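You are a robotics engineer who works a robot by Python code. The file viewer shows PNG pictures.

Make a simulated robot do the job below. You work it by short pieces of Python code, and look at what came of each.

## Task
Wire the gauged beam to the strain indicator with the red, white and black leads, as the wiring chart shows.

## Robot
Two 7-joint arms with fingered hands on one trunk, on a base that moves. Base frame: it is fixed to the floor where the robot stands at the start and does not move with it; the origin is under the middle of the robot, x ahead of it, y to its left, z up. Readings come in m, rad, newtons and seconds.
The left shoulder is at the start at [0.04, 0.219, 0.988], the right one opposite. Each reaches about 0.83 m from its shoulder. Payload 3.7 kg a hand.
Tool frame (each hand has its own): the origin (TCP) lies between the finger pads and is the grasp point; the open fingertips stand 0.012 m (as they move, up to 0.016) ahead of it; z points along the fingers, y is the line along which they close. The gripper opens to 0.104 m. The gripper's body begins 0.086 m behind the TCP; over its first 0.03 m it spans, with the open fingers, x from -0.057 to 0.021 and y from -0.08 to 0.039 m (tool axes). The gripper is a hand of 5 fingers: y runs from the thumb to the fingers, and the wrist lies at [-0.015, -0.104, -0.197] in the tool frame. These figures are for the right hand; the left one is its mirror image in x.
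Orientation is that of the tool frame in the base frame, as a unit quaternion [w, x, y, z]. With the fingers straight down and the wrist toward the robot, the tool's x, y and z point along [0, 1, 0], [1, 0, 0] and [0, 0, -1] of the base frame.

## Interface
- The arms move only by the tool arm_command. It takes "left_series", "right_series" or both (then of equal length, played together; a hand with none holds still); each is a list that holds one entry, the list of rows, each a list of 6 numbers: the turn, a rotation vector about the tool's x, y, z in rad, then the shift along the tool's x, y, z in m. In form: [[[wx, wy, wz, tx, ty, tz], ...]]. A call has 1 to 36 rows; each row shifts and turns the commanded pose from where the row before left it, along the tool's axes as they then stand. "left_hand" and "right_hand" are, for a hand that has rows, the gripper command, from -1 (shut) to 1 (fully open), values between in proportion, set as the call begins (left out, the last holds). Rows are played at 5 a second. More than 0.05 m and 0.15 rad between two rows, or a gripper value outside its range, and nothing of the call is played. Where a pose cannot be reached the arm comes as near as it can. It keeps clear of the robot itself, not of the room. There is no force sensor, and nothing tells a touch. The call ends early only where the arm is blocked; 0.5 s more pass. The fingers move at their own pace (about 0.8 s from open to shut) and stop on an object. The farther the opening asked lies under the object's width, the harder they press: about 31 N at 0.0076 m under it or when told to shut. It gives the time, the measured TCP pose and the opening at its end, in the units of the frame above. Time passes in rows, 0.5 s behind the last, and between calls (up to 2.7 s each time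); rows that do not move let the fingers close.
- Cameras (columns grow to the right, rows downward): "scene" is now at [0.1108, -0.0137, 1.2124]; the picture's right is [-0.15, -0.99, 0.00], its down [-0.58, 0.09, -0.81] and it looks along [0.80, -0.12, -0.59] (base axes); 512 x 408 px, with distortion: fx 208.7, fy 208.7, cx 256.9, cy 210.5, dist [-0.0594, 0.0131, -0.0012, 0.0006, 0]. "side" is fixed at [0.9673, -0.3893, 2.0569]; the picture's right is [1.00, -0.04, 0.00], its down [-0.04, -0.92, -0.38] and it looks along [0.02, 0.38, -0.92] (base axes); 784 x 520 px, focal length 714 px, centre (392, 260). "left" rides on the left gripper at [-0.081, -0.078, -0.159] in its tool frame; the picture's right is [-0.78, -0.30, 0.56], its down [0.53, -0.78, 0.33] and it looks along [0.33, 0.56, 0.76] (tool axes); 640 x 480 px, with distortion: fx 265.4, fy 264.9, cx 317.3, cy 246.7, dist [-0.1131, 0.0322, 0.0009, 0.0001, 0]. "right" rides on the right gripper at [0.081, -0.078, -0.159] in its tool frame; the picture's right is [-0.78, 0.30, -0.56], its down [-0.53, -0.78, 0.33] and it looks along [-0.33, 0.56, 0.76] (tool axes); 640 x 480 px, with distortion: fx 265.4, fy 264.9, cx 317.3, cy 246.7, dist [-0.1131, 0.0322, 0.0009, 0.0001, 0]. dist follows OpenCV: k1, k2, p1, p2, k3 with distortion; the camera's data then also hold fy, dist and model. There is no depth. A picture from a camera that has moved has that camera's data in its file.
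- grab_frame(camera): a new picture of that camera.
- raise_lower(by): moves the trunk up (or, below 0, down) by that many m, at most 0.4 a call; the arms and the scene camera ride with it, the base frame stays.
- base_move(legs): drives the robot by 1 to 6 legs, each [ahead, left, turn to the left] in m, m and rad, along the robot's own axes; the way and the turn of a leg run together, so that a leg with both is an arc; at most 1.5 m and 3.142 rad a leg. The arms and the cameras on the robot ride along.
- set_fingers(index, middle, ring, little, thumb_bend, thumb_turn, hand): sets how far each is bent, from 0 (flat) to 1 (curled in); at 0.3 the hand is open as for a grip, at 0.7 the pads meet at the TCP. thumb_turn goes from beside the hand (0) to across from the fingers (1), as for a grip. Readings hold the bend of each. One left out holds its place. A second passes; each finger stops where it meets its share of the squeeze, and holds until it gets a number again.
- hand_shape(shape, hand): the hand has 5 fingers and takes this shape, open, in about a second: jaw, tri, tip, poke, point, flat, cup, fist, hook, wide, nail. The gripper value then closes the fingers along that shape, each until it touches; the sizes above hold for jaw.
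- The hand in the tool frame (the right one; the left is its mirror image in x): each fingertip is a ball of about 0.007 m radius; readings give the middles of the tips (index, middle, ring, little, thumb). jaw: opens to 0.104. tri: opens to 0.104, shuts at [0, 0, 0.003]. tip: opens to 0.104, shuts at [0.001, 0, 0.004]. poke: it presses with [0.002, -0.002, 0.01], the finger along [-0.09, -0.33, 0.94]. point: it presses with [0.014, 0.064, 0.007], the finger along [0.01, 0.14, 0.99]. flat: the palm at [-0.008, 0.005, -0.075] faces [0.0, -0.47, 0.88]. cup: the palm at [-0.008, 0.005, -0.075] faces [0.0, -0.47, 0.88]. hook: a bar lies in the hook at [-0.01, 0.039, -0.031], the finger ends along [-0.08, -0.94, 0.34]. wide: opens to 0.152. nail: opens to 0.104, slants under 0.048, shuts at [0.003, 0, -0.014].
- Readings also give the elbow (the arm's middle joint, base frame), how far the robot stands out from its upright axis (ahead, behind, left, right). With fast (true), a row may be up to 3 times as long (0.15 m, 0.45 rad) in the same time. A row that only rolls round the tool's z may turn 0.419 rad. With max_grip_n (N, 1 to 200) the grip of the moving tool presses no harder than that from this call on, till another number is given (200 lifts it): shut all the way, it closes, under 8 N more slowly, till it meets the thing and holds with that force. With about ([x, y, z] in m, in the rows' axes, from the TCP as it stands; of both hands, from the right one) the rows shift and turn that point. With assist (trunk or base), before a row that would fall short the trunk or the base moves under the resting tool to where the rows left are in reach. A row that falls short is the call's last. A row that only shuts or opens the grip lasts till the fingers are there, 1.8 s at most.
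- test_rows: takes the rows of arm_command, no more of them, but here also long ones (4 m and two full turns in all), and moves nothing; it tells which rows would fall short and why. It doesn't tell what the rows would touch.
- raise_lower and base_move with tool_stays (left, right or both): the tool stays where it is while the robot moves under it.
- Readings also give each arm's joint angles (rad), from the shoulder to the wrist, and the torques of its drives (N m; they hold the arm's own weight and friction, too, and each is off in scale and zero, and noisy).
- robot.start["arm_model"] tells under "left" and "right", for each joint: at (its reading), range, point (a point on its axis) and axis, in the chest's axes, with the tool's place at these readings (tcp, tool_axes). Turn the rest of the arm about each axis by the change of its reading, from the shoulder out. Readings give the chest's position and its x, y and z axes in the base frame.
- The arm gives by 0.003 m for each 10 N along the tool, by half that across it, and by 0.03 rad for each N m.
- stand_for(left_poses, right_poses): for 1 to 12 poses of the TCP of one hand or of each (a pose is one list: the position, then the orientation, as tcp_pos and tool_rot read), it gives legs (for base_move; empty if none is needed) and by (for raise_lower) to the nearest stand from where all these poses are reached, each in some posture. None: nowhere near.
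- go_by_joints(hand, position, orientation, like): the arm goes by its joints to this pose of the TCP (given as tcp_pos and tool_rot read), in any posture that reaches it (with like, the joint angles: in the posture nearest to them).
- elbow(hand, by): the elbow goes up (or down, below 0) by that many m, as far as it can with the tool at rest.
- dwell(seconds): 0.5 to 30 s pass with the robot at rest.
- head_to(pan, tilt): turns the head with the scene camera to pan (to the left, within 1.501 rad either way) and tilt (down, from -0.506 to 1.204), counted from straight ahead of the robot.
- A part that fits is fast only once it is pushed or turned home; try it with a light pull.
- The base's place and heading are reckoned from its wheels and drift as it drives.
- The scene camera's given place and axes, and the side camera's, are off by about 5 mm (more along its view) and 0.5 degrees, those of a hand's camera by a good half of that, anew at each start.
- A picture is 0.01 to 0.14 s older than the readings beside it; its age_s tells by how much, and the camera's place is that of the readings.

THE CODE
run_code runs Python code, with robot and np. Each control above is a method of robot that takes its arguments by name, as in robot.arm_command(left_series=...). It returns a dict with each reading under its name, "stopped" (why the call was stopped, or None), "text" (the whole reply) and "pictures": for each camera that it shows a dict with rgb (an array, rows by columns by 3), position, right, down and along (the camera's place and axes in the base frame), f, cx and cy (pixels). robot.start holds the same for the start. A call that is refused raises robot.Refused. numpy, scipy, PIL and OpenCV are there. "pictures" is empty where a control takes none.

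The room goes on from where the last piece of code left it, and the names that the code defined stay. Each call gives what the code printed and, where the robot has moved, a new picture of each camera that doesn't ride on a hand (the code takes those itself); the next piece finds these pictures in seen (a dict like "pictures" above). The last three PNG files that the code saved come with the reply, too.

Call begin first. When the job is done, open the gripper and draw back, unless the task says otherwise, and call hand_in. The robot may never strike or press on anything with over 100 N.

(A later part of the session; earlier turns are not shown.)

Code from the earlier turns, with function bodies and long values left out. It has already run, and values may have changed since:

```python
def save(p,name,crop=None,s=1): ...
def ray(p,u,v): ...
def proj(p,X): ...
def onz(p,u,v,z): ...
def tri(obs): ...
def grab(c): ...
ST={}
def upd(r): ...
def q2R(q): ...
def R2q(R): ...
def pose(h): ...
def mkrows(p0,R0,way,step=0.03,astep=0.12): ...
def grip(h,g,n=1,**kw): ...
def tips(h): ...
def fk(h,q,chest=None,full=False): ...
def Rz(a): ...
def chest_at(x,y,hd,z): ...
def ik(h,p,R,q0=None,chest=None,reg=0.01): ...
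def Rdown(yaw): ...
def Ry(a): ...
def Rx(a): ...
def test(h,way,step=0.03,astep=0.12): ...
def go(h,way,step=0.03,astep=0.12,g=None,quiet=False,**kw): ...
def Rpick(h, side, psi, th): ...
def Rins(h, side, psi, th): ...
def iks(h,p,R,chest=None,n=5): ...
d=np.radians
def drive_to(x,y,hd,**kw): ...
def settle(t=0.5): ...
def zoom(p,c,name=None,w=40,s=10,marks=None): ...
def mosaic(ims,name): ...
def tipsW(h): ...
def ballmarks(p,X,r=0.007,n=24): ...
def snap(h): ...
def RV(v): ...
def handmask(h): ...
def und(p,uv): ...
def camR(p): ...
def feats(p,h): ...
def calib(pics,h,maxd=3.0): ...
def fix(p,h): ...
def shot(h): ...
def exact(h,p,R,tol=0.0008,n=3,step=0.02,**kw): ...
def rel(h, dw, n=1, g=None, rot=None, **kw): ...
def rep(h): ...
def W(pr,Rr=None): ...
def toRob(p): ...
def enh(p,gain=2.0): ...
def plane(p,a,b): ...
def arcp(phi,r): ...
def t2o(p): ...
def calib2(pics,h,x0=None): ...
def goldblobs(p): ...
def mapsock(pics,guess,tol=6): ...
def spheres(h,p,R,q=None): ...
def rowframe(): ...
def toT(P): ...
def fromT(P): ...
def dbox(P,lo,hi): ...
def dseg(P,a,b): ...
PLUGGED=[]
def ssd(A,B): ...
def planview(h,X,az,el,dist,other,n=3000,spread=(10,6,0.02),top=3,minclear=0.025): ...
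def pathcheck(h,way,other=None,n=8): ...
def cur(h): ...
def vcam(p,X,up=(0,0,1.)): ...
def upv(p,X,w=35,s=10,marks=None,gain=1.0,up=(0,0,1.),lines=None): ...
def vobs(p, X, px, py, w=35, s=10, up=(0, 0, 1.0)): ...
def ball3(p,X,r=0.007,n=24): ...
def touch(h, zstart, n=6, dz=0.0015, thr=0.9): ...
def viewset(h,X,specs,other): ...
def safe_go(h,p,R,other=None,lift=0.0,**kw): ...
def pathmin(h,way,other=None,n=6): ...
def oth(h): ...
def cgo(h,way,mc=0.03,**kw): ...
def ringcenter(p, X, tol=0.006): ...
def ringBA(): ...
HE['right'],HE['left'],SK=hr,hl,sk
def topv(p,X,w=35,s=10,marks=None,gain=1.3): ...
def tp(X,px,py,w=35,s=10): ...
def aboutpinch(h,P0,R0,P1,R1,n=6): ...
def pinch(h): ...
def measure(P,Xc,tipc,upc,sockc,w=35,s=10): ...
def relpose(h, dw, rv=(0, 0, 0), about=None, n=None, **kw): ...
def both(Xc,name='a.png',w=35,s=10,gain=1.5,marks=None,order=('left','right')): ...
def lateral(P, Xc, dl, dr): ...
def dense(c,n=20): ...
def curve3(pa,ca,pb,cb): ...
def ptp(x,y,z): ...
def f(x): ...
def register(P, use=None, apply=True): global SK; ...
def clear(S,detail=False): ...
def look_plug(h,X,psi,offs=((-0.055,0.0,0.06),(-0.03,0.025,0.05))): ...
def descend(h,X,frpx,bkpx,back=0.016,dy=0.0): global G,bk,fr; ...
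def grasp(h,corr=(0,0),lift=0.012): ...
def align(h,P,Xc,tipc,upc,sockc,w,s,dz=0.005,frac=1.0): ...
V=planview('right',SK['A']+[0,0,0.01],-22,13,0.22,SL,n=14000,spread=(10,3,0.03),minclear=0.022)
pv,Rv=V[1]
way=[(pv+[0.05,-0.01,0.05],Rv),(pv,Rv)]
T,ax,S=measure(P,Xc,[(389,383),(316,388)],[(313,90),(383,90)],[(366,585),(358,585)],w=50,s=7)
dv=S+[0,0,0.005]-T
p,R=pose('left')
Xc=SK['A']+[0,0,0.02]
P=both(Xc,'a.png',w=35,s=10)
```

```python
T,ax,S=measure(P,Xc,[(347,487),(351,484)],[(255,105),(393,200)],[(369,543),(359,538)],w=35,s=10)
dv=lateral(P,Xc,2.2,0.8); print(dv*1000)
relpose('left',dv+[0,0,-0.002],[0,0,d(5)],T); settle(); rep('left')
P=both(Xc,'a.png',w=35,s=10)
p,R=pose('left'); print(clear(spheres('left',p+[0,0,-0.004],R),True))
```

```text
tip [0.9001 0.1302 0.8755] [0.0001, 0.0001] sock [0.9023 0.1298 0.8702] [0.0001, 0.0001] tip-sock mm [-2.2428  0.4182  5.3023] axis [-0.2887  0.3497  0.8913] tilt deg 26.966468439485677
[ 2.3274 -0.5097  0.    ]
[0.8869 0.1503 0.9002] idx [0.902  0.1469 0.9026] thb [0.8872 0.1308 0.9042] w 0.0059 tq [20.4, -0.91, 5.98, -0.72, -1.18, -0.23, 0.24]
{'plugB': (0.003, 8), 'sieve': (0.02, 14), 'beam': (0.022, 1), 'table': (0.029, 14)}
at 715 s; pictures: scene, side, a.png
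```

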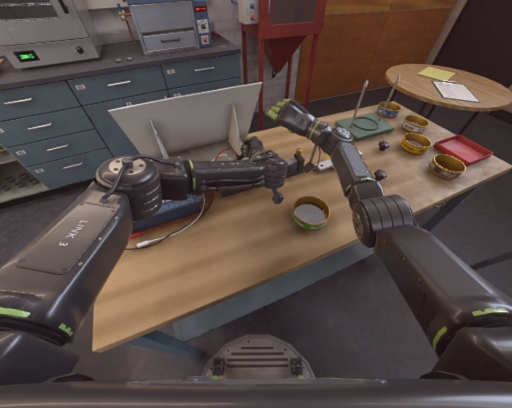

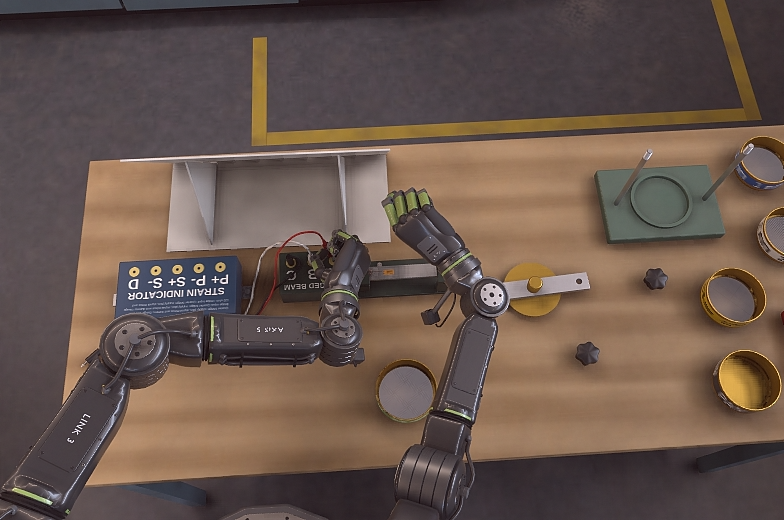

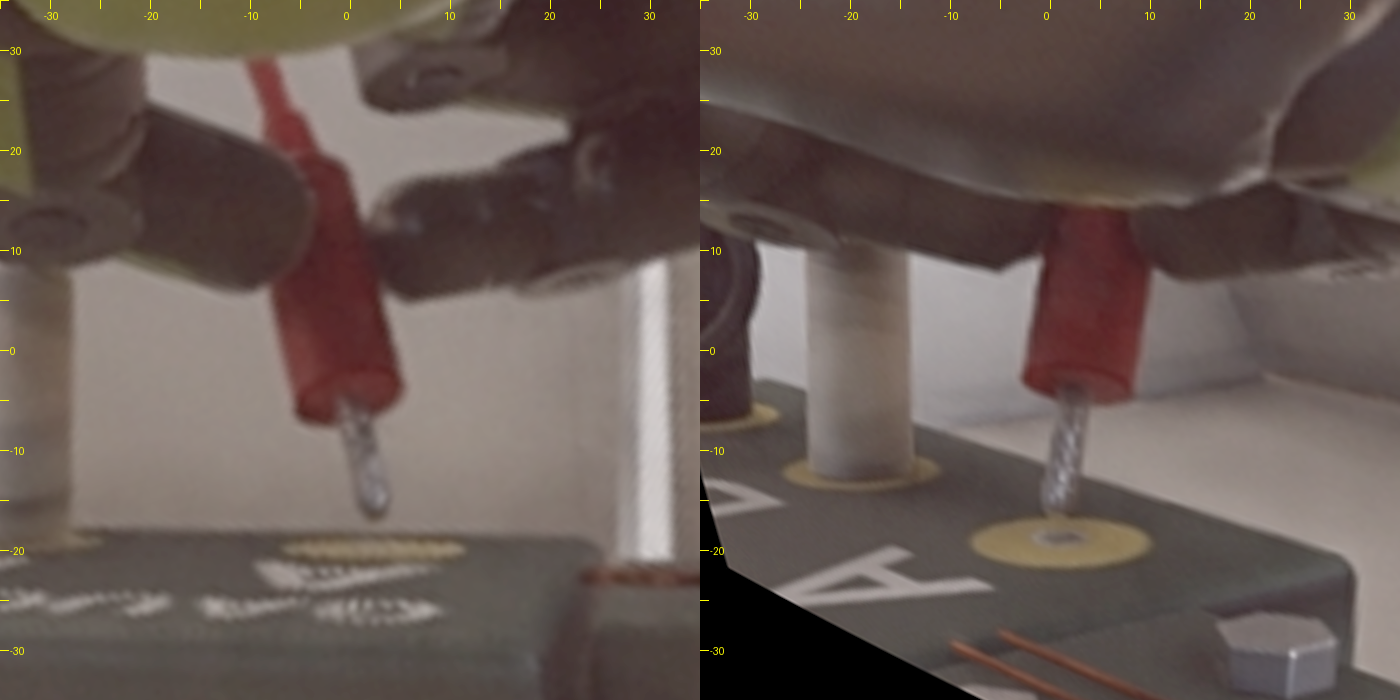

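```python
p,R=pose('left'); fw=np.r_[R[:2,2]/np.linalg.norm(R[:2,2]),0]; print(np.degrees(np.arctan2(fw[1],fw[0])))
rel('left',[0,0,-0.002]); rel('left',[0,0,-0.0019]); rep('left')
A=[shot('left'),shot('right')]
rel('left',-0.0036*fw+[0,0,0.0007],n=2); rep('left')
P=both(Xc,'b.png',w=35,s=10)
mosaic([upv(p,Xc,w=35,s=10,gain=1.5) for p in A],'a.png')
```

```text
131.85802214151414
[0.8864 0.1498 0.8962] idx [0.9015 0.1464 0.8986] thb [0.8867 0.1303 0.9002] w 0.0059 tq [19.68, -0.48, 5.44, -0.35, -1.25, -0.14, 0.26]
[0.8895 0.1484 0.8978] idx [0.9046 0.145  0.9002] thb [0.8898 0.1289 0.9018] w 0.0059 tq [20.62, -1.12, 5.96, -0.94, -1.1, -0.24, 0.2]
at 717 s; pictures: scene, side, b.png, a.png
```

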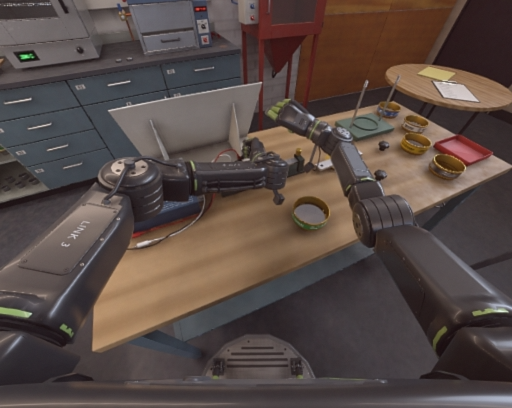

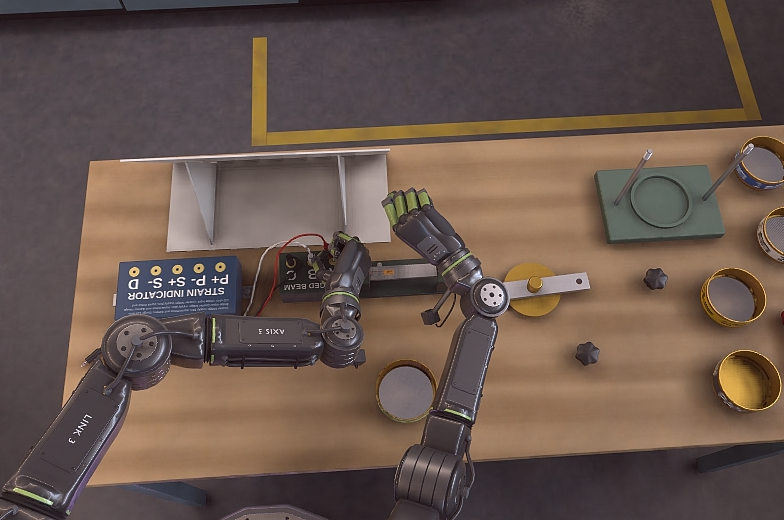

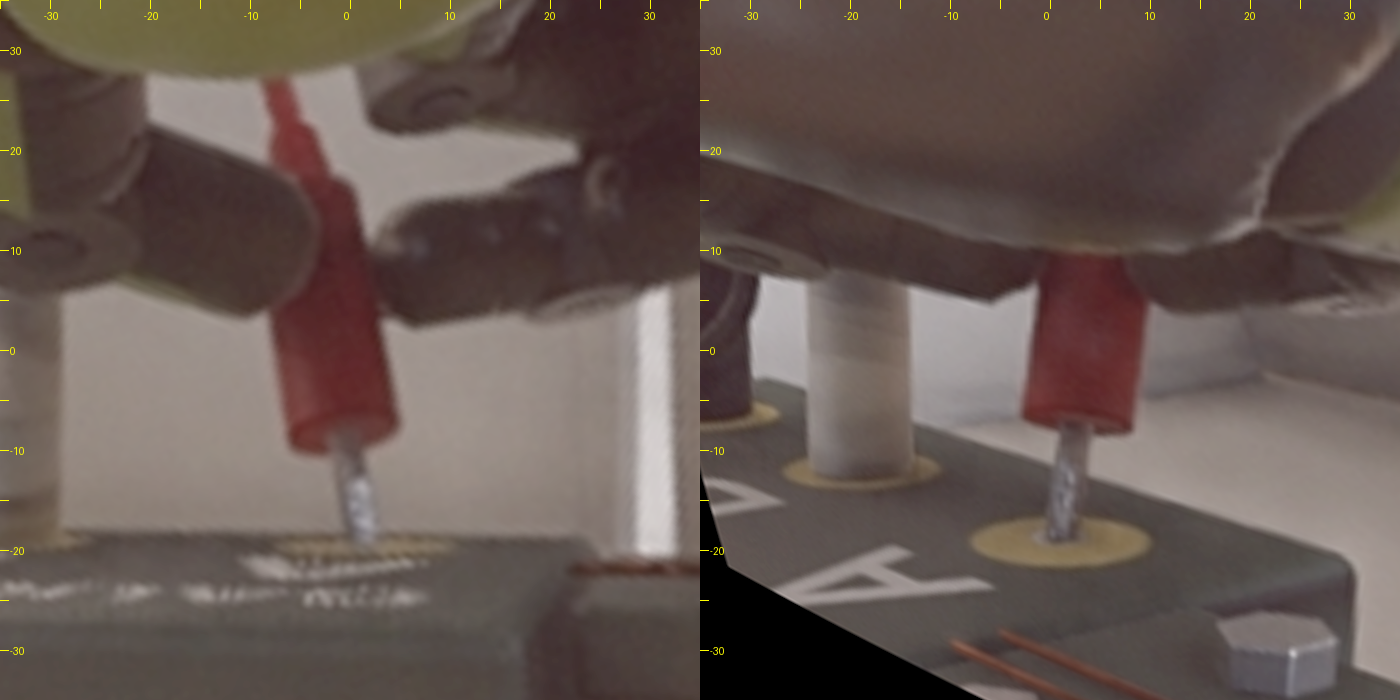

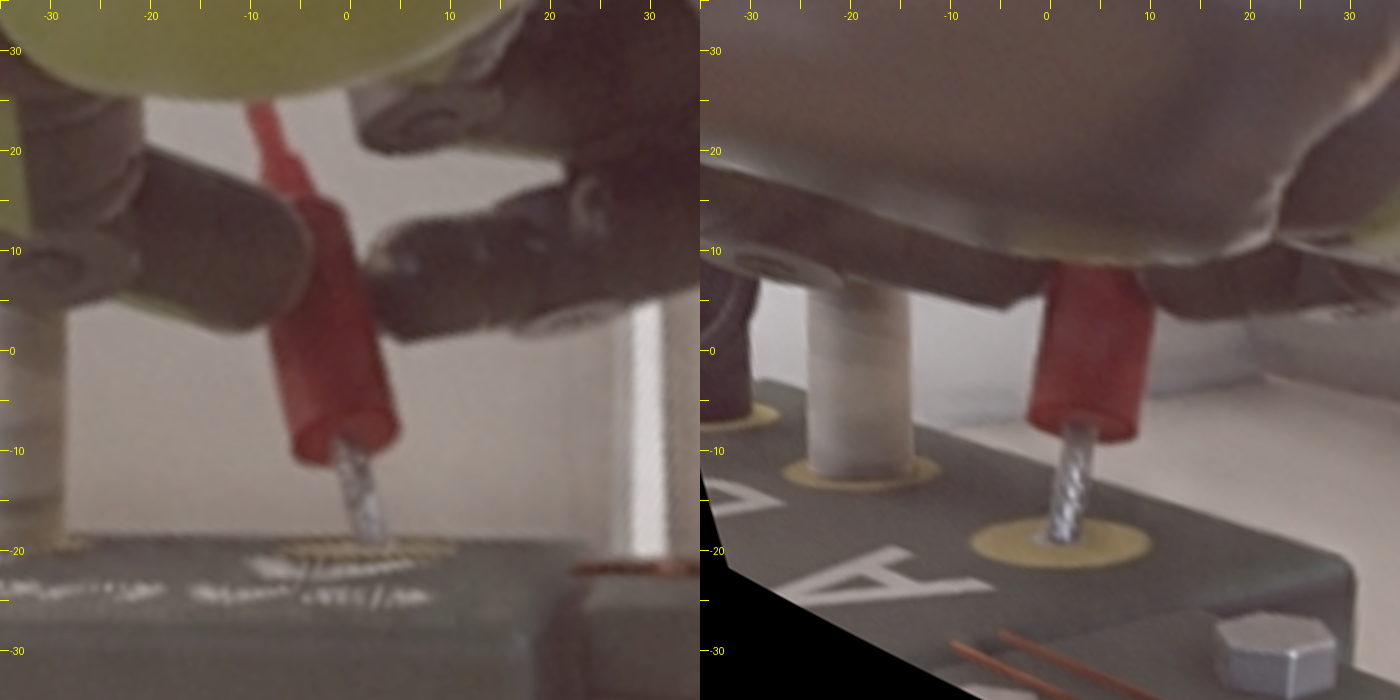

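```python
rel('left',-0.0037*fw+[0,0,0.0002],n=2); rep('left')
rel('left',-0.0038*fw+[0,0,-0.0003],n=2); rep('left')
P=both(Xc,'a.png',w=35,s=10)
p,R=pose('left'); print(clear(spheres('left',p,R),True))
```

```text
[0.8915 0.1444 0.8981] idx [0.9066 0.141  0.9005] thb [0.8917 0.1249 0.9021] w 0.006 tq [18.8, -0.93, 5.87, -0.06, -0.83, -0.21, 0.18]
[0.893  0.1406 0.8978] idx [0.9081 0.1372 0.9001] thb [0.8933 0.1211 0.9019] w 0.006 tq [18.91, -1.12, 6.16, -0.6, -0.96, -0.12, 0.21]
{'sieve': (0.012, 14), 'plugB': (0.014, 1), 'beam': (0.023, 0), 'table': (0.031, 14)}
at 719 s; pictures: scene, side, a.png
```

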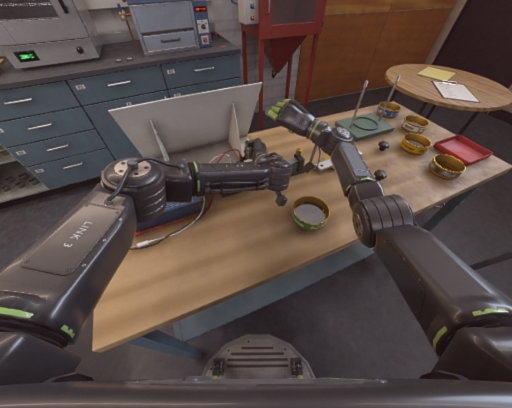

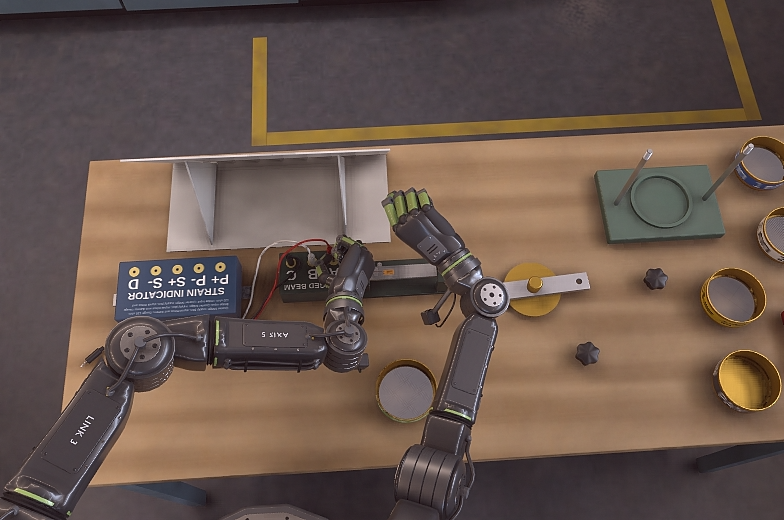

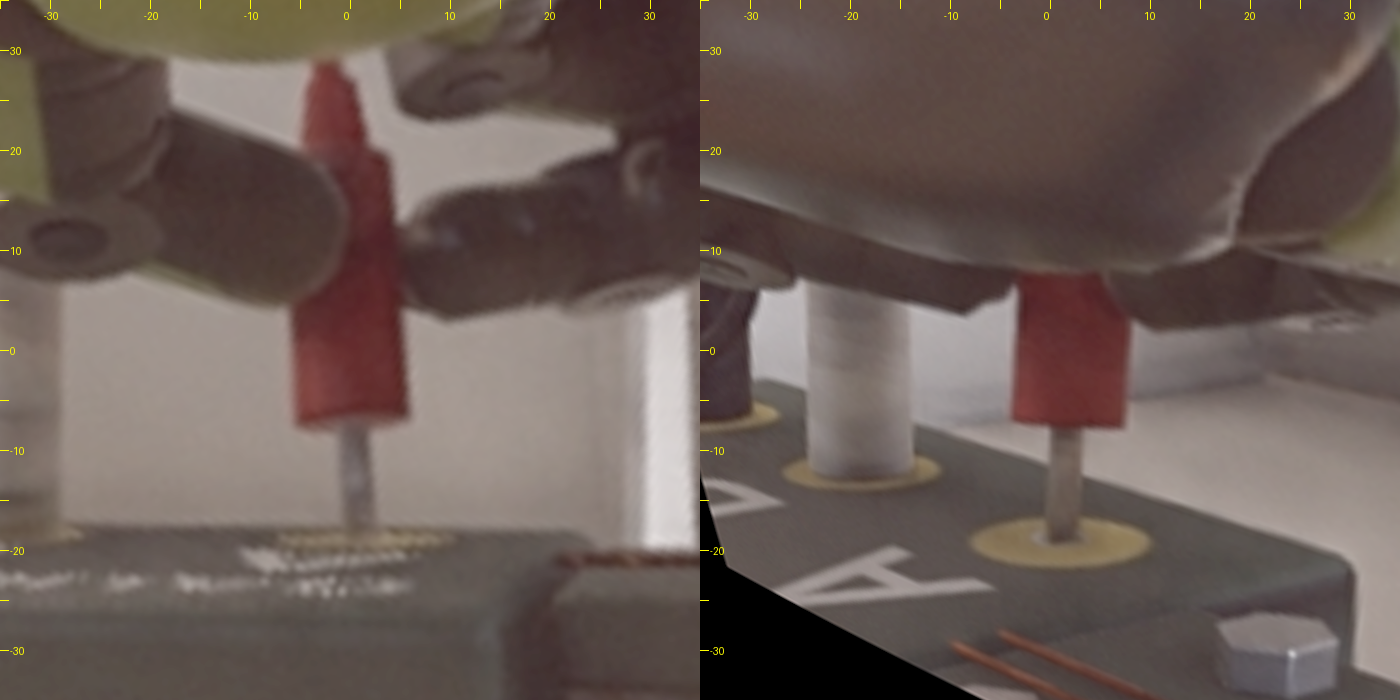

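```python
relpose('left',-0.0033*fw+[0,0,-0.0005],[0,0,d(-3)],S); rep('left')
rel('left',[0,0,-0.002]); rep('left')
P=both(Xc,'a.png',w=35,s=10)
p,R=pose('left'); print(clear(spheres('left',p,R),True))
```

```text
[0.8963 0.1388 0.8973] idx [0.9112 0.1345 0.8996] thb [0.8949 0.1192 0.9001] w 0.006 tq [19.19, -1.56, 6.31, -0.46, -0.97, -0.12, 0.16]
[0.8957 0.1388 0.8947] idx [0.9106 0.1345 0.897 ] thb [0.8943 0.1192 0.8975] w 0.006 tq [18.31, -0.89, 5.77, -0.93, -0.83, -0.15, 0.32]
{'sieve': (0.015, 14), 'plugB': (0.015, 8), 'beam': (0.019, 0), 'table': (0.027, 14)}
at 720 s; pictures: scene, side, a.png
```

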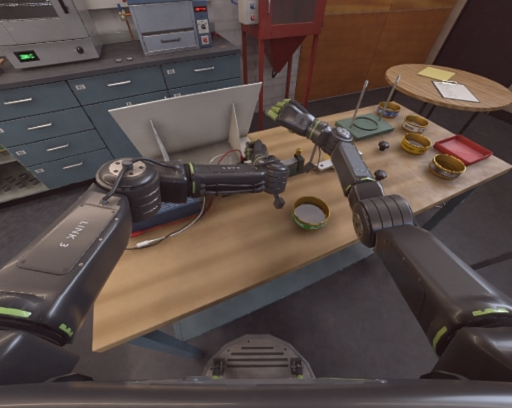

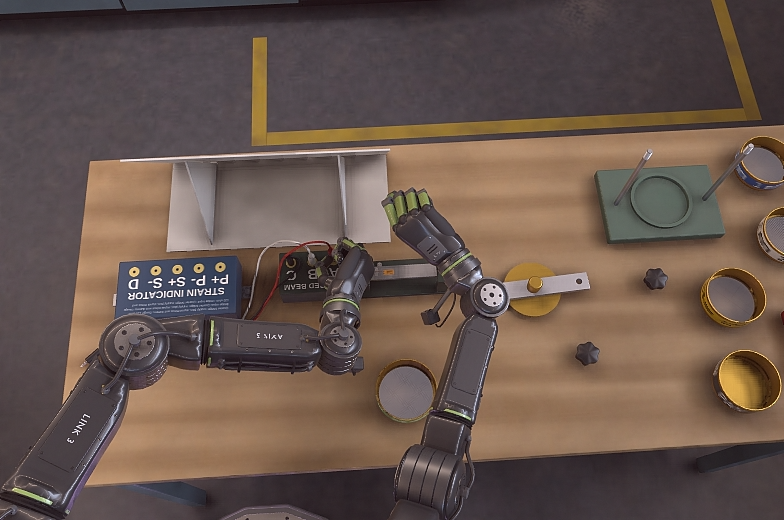

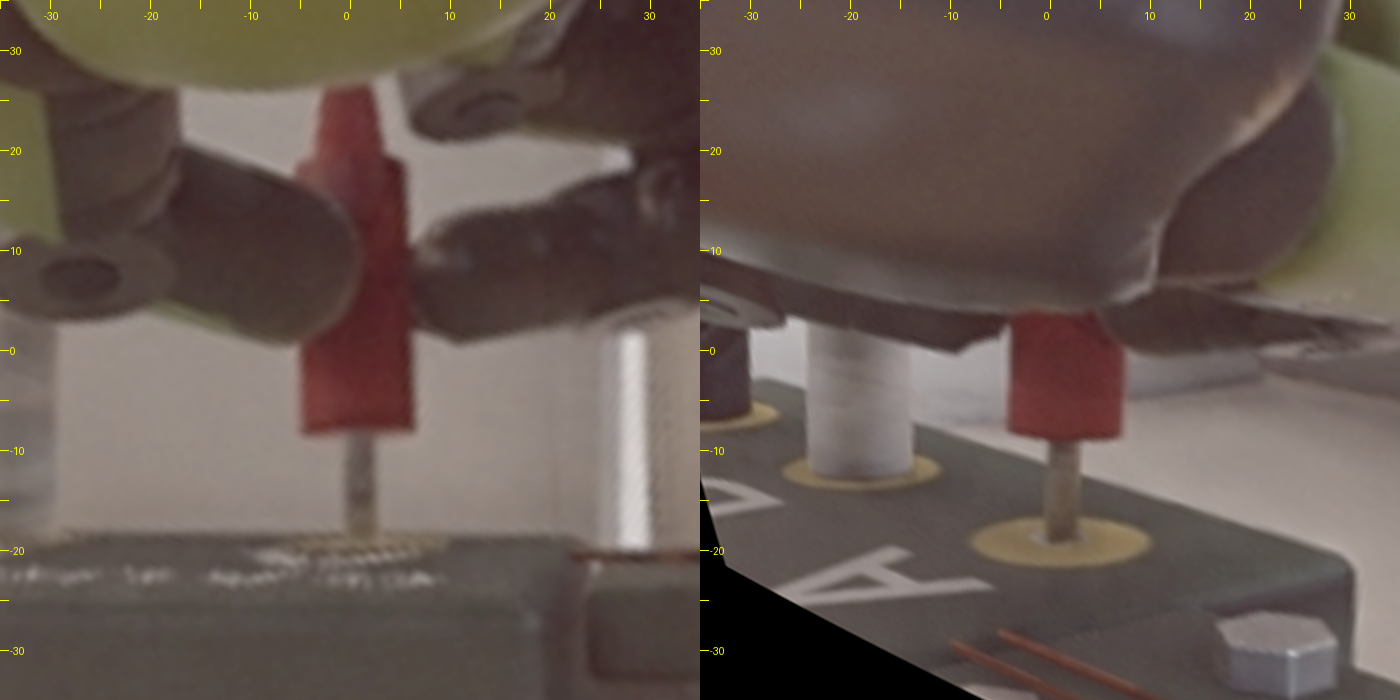

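```python
grip('left',-0.68,n=2,max_grip_n=5); rep('left')
p,R=pose('left'); fw=np.r_[R[:2,2]/np.linalg.norm(R[:2,2]),0]
rel('left',0.002*fw+[0.0003,0.001,0.0165],n=3); rep('left')
Xd=SK['A']+[0,0,0.03]
P=both(Xd,'a.png',w=35,s=10)
```

```text
[0.8959 0.1388 0.8943] idx [0.9172 0.1389 0.896 ] thb [0.8926 0.1171 0.897 ] w 0.016 tq [20.45, -0.64, 6.44, -0.39, -1.18, -0.22, 0.22]
[0.8955 0.1413 0.9105] idx [0.9168 0.1414 0.9122] thb [0.8922 0.1196 0.9132] w 0.016 tq [19.79, 0.1, 6.23, 0.01, -1.28, -0.22, 0.21]
at 723 s; pictures: scene, side, a.png
```

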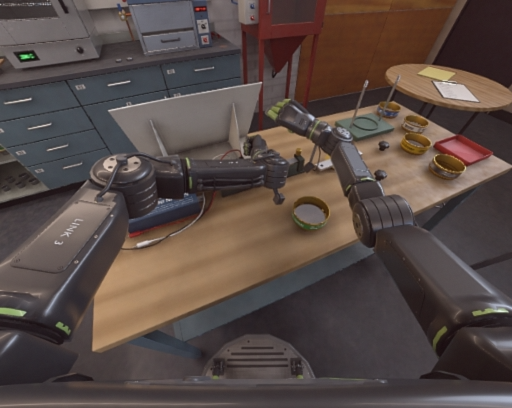

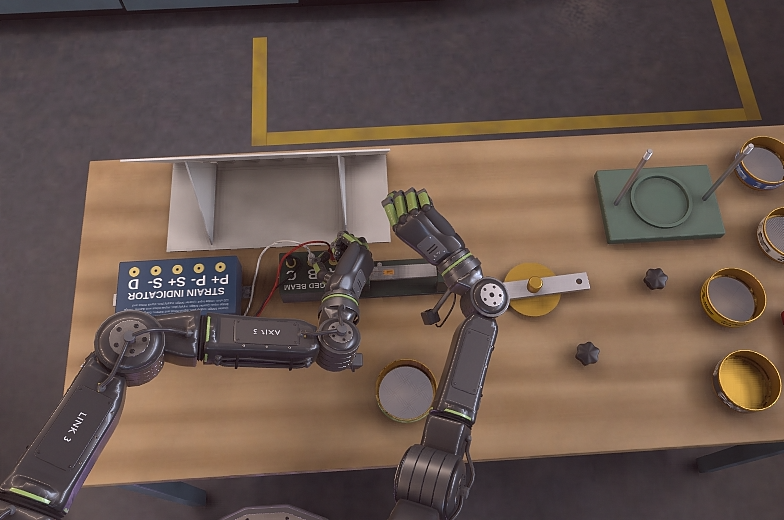

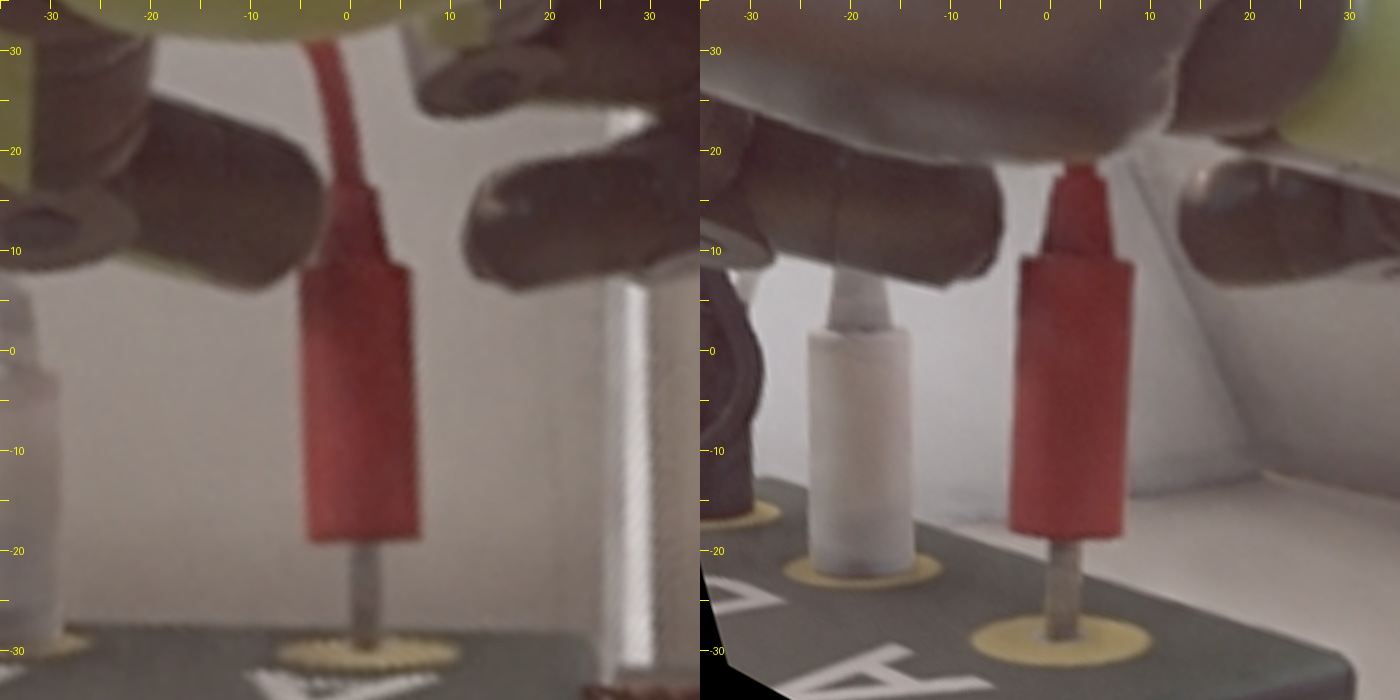

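```python
rel('left',lateral(P,Xd,0.5,0.2)+[0,0,0.0017]); grip('left',-1,n=5,max_grip_n=8); rep('left')
P=both(Xd,'a.png',w=35,s=10)
```

```text
[0.897  0.1433 0.9123] idx [0.9105 0.1353 0.9136] thb [0.8977 0.1249 0.9165] w 0.0027 tq [18.63, -0.57, 5.66, -0.21, -0.78, -0.08, 0.27]
at 726 s; pictures: scene, side, a.png
```

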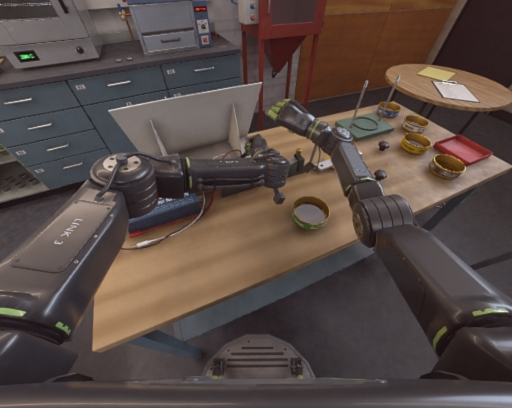

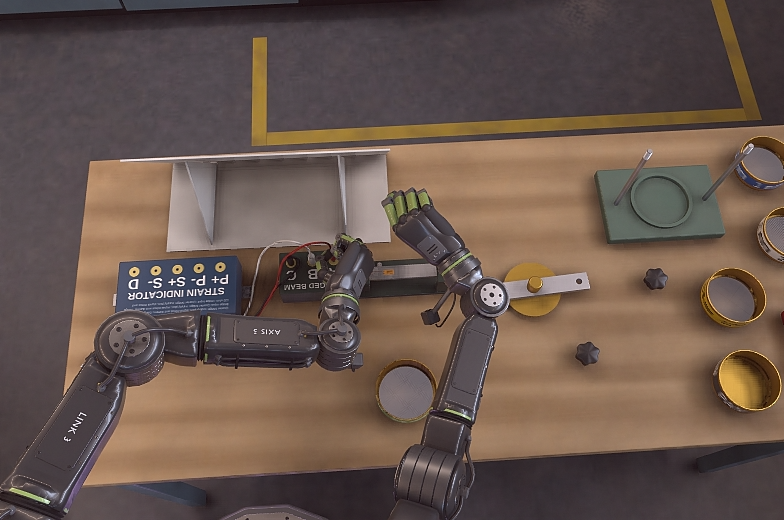

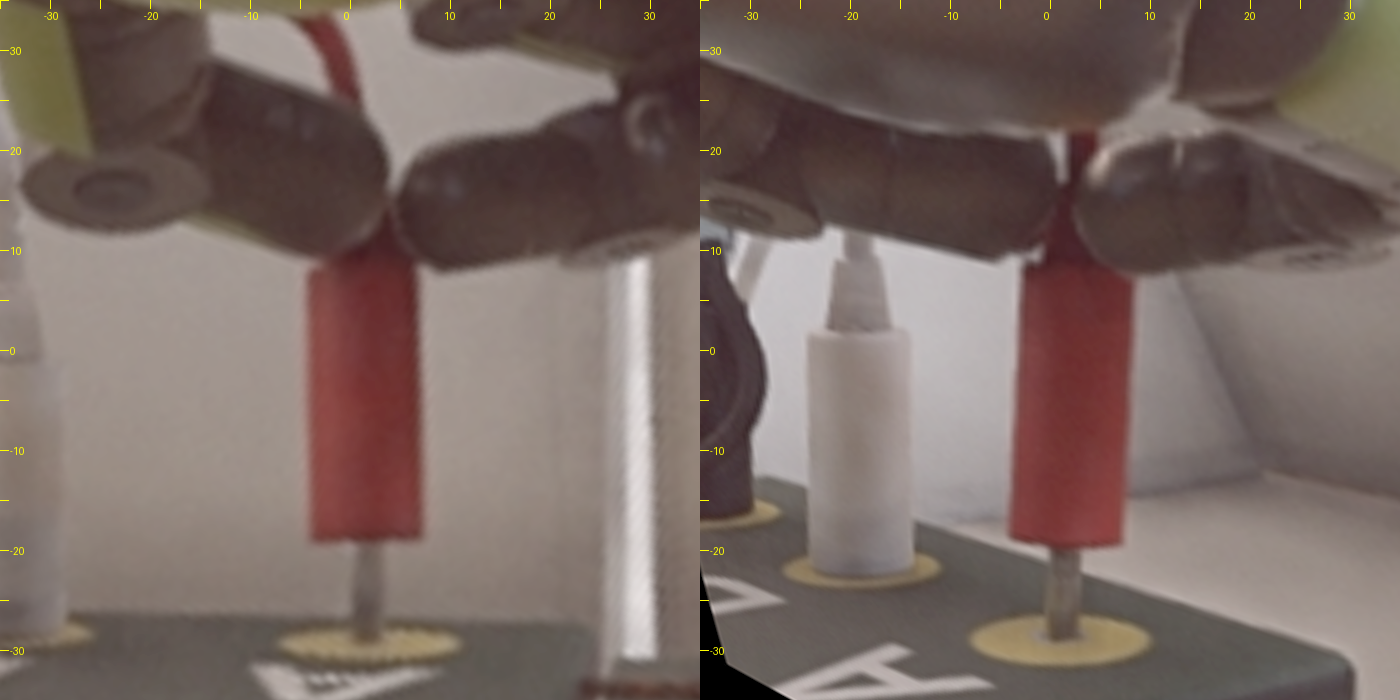

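```python
grip('left',-0.75,n=2,max_grip_n=5)
rel('left',0.0035*fw+lateral(P,Xd,-0.3,-0.4)+[0,0,0.0003],n=2); grip('left',-1,n=5,max_grip_n=8); rep('left')
P=both(Xd,'a.png',w=35,s=10)
```

```text
[0.8951 0.1434 0.9132] idx [0.9088 0.136  0.9146] thb [0.8972 0.1256 0.9163] w 0.0018 tq [19.61, -0.5, 6.05, -0.49, -1.01, -0.24, 0.21]
at 731 s; pictures: scene, side, a.png
```

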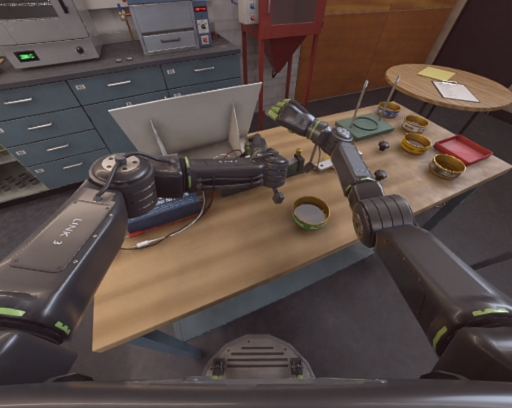

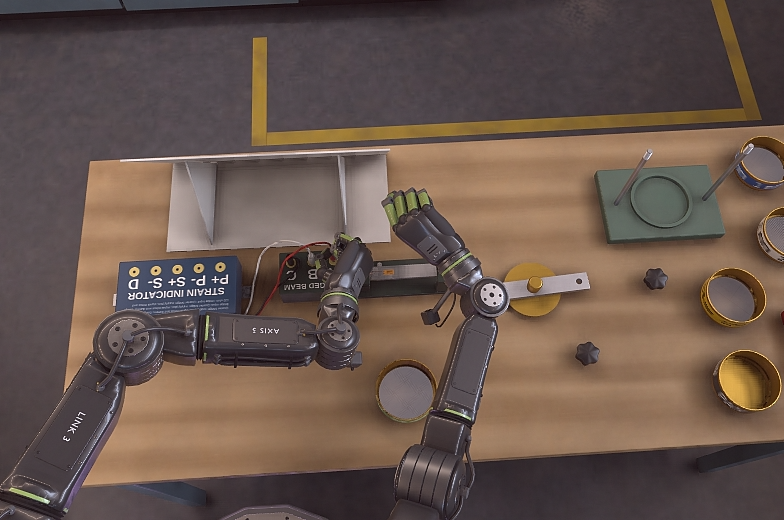

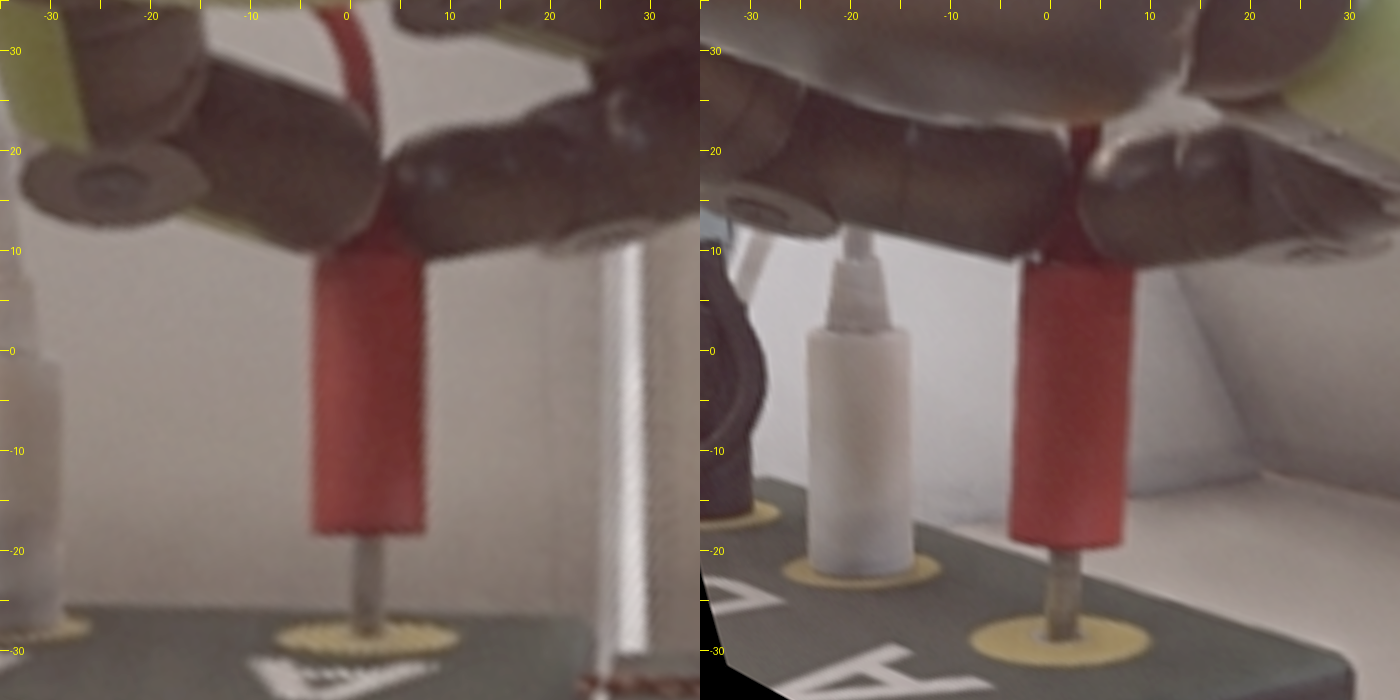

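```python
dv=lateral(P,Xd,-0.2,-0.9); print(dv*1000)
rel('left',dv); rep('left')
for i in range(5):
    rel('left',[0,0,-0.003]); rep('left')
    if ST['left_joint torques'][0]<19.6-0.62*18: break
P=both(Xd,'a.png',w=35,s=10)
```

```text
[ 0.0792 -1.1107  0.    ]
[0.8945 0.1428 0.9127] idx [0.9082 0.1354 0.9141] thb [0.8966 0.125  0.9158] w 0.0017 tq [18.63, -1.08, 5.78, -0.88, -0.96, -0.26, 0.25]
[0.8954 0.1432 0.9113] idx [0.9091 0.1358 0.9127] thb [0.8974 0.1241 0.9151] w 0.0017 tq [16.36, -1.19, 5.19, -0.62, -0.38, 0.0, 0.44]
[0.8953 0.1417 0.9083] idx [0.909  0.1343 0.9097] thb [0.8972 0.1226 0.9121] w 0.0018 tq [16.02, -0.77, 5.29, -0.58, -0.14, 0.01, 0.24]
[0.8951 0.142  0.9074] idx [0.9088 0.1346 0.9088] thb [0.8971 0.1229 0.9112] w 0.0021 tq [13.86, -0.75, 4.27, -0.72, 0.33, 0.09, 0.38]
[0.8954 0.1422 0.9065] idx [0.9091 0.1348 0.9079] thb [0.8974 0.1231 0.9102] w 0.0019 tq [10.8, -0.6, 4.0, 0.44, 1.07, 0.09, 0.59]
[0.8954 0.142  0.9058] idx [0.9097 0.1336 0.9078] thb [0.8974 0.1229 0.9095] w 0.0026 tq [8.2, -0.35, 2.77, -0.21, 1.96, 0.42, 0.59]
at 734 s; pictures: scene, side, a.png
```

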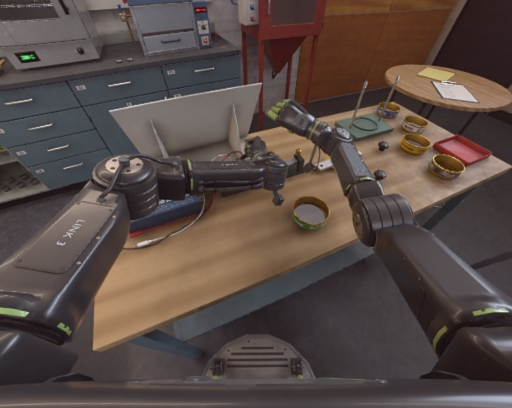

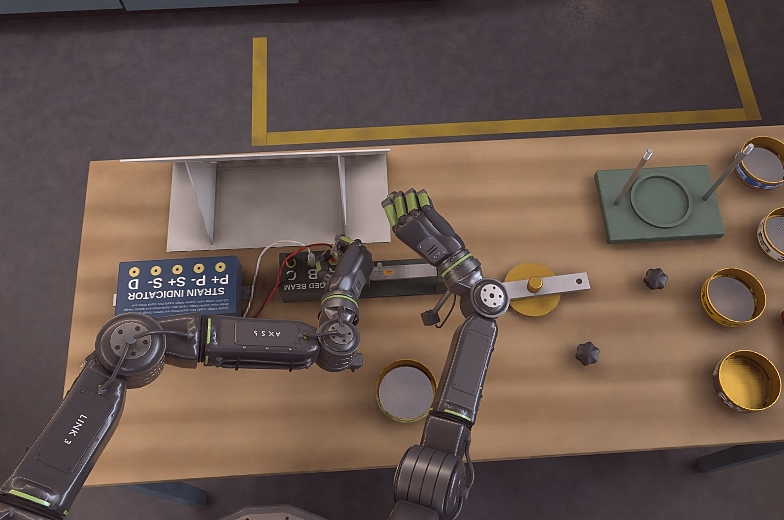

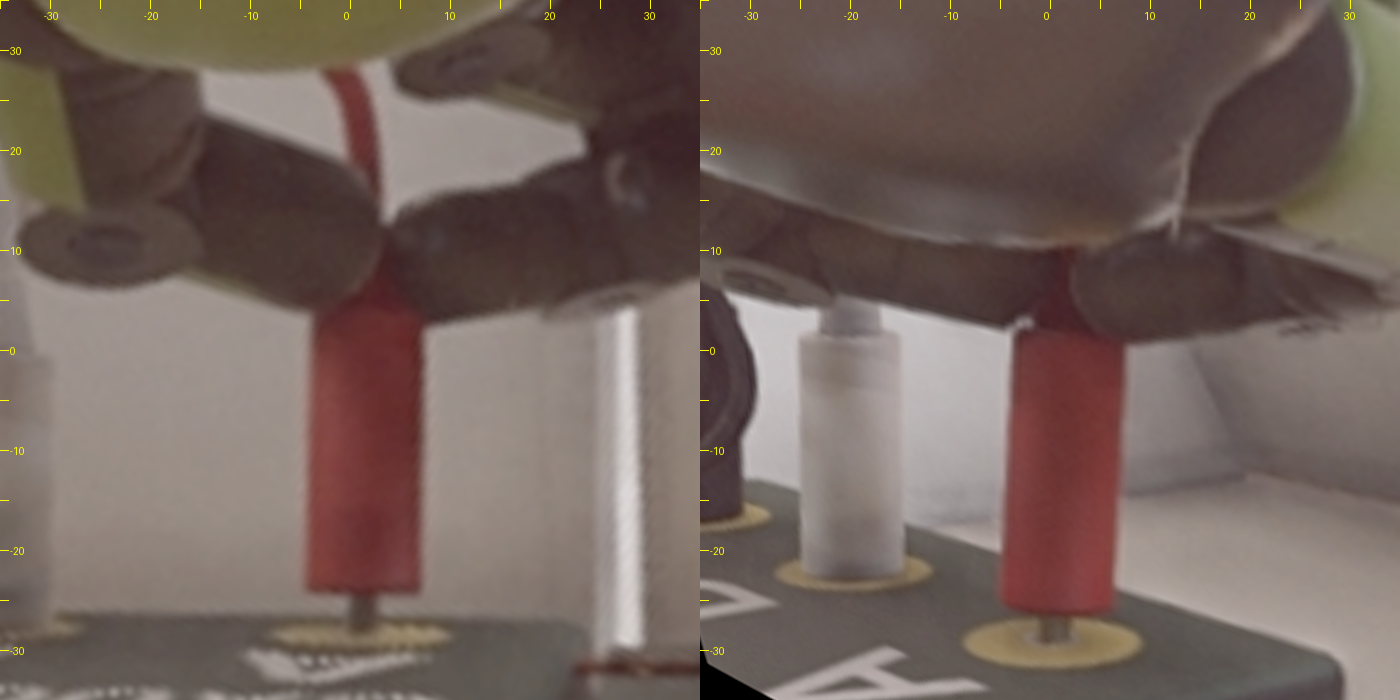

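```python
dv=lateral(P,Xd,-0.9,-1.5); print(dv*1000)
rel('left',dv,n=2); rep('left')
P=both(Xd,'a.png',w=35,s=10)
```

```text
[-0.5674 -1.4183  0.    ]
[0.8945 0.1416 0.9013] idx [0.9082 0.1333 0.9023] thb [0.8965 0.1225 0.9051] w 0.0025 tq [11.62, -0.55, 3.89, 0.36, 0.81, 0.06, 0.46]
at 735 s; pictures: scene, side, a.png
```

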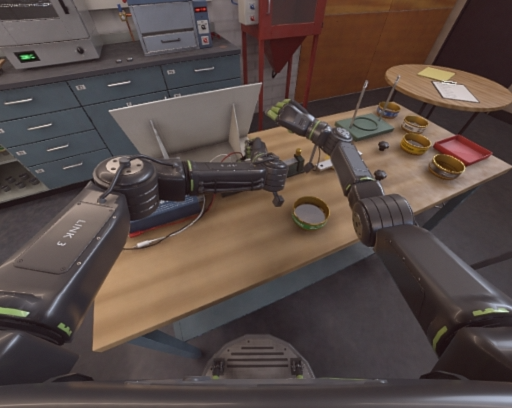

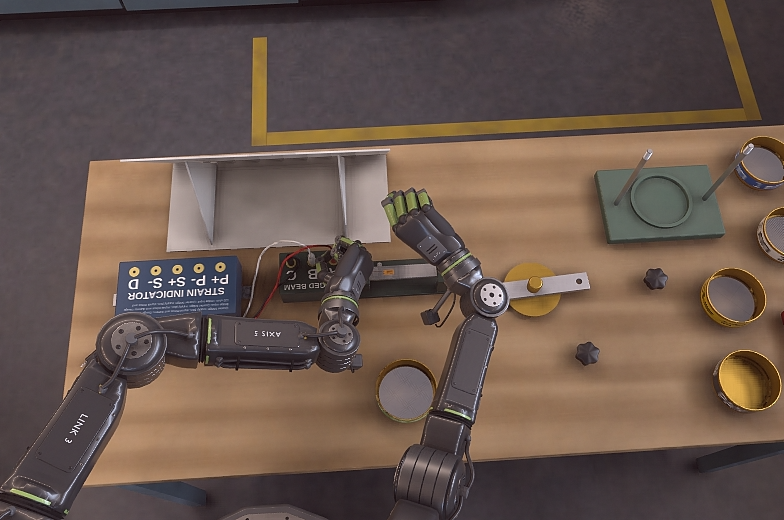

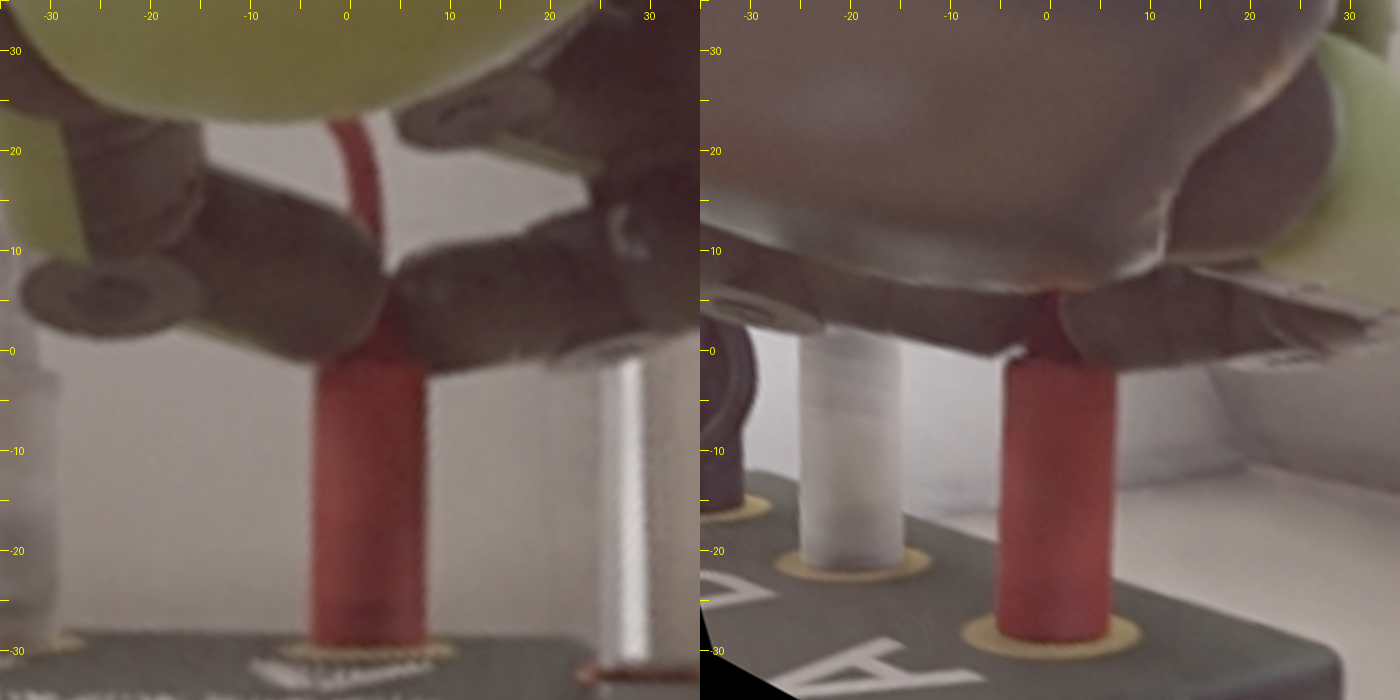

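```python
rel('left',[0,0,-0.002]); rep('left')
rel('left',[0,0,0.007],n=2); rep('left')
for i in range(2):
    rel('left',[0,0,0.002]); rep('left')
rel('left',[0,0,-0.002]); grip('left',-0.62,n=3,max_grip_n=5); rep('left')
rel('left',[0,0,0.012]-0.008*fw,n=2); rel('left',[0,0,0.025]-0.02*fw,n=2); rep('left')
P=[shot('left'),shot('right')]
mosaic([upv(p,Xd,w=50,s=7,gain=1.5) for p in P],'b.png')
PLUGGED.append('A')
```

```text
[0.8945 0.1415 0.9013] idx [0.9082 0.1332 0.9023] thb [0.8964 0.1224 0.9051] w 0.0025 tq [10.38, -1.26, 3.89, -0.02, 1.36, 0.16, 0.52]
[0.8947 0.1414 0.9026] idx [0.9084 0.1331 0.9036] thb [0.8962 0.1227 0.906 ] w 0.0021 tq [19.82, -0.59, 5.59, -0.91, -1.0, -0.4, 0.19]
[0.8939 0.1407 0.9044] idx [0.9076 0.1324 0.9053] thb [0.896  0.1226 0.9066] w 0.0017 tq [24.04, 0.55, 6.71, -0.86, -2.09, -0.63, 0.02]
[0.8948 0.1415 0.9079] idx [0.9085 0.1332 0.9088] thb [0.8974 0.1239 0.9112] w 0.0012 tq [19.03, -0.75, 6.06, -1.02, -0.92, -0.22, 0.2]
[0.8937 0.1408 0.9056] idx [0.916  0.1418 0.9096] thb [0.8894 0.1179 0.9086] w 0.0207 tq [20.24, -0.59, 6.05, -0.26, -1.2, -0.33, 0.23]
[0.9114 0.118  0.942 ] idx [0.9337 0.119  0.946 ] thb [0.9071 0.0951 0.945 ] w 0.0207 tq [19.92, -0.16, 6.66, -0.5, -1.17, -0.29, 0.21]
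at 743 s; pictures: scene, side, b.png
```

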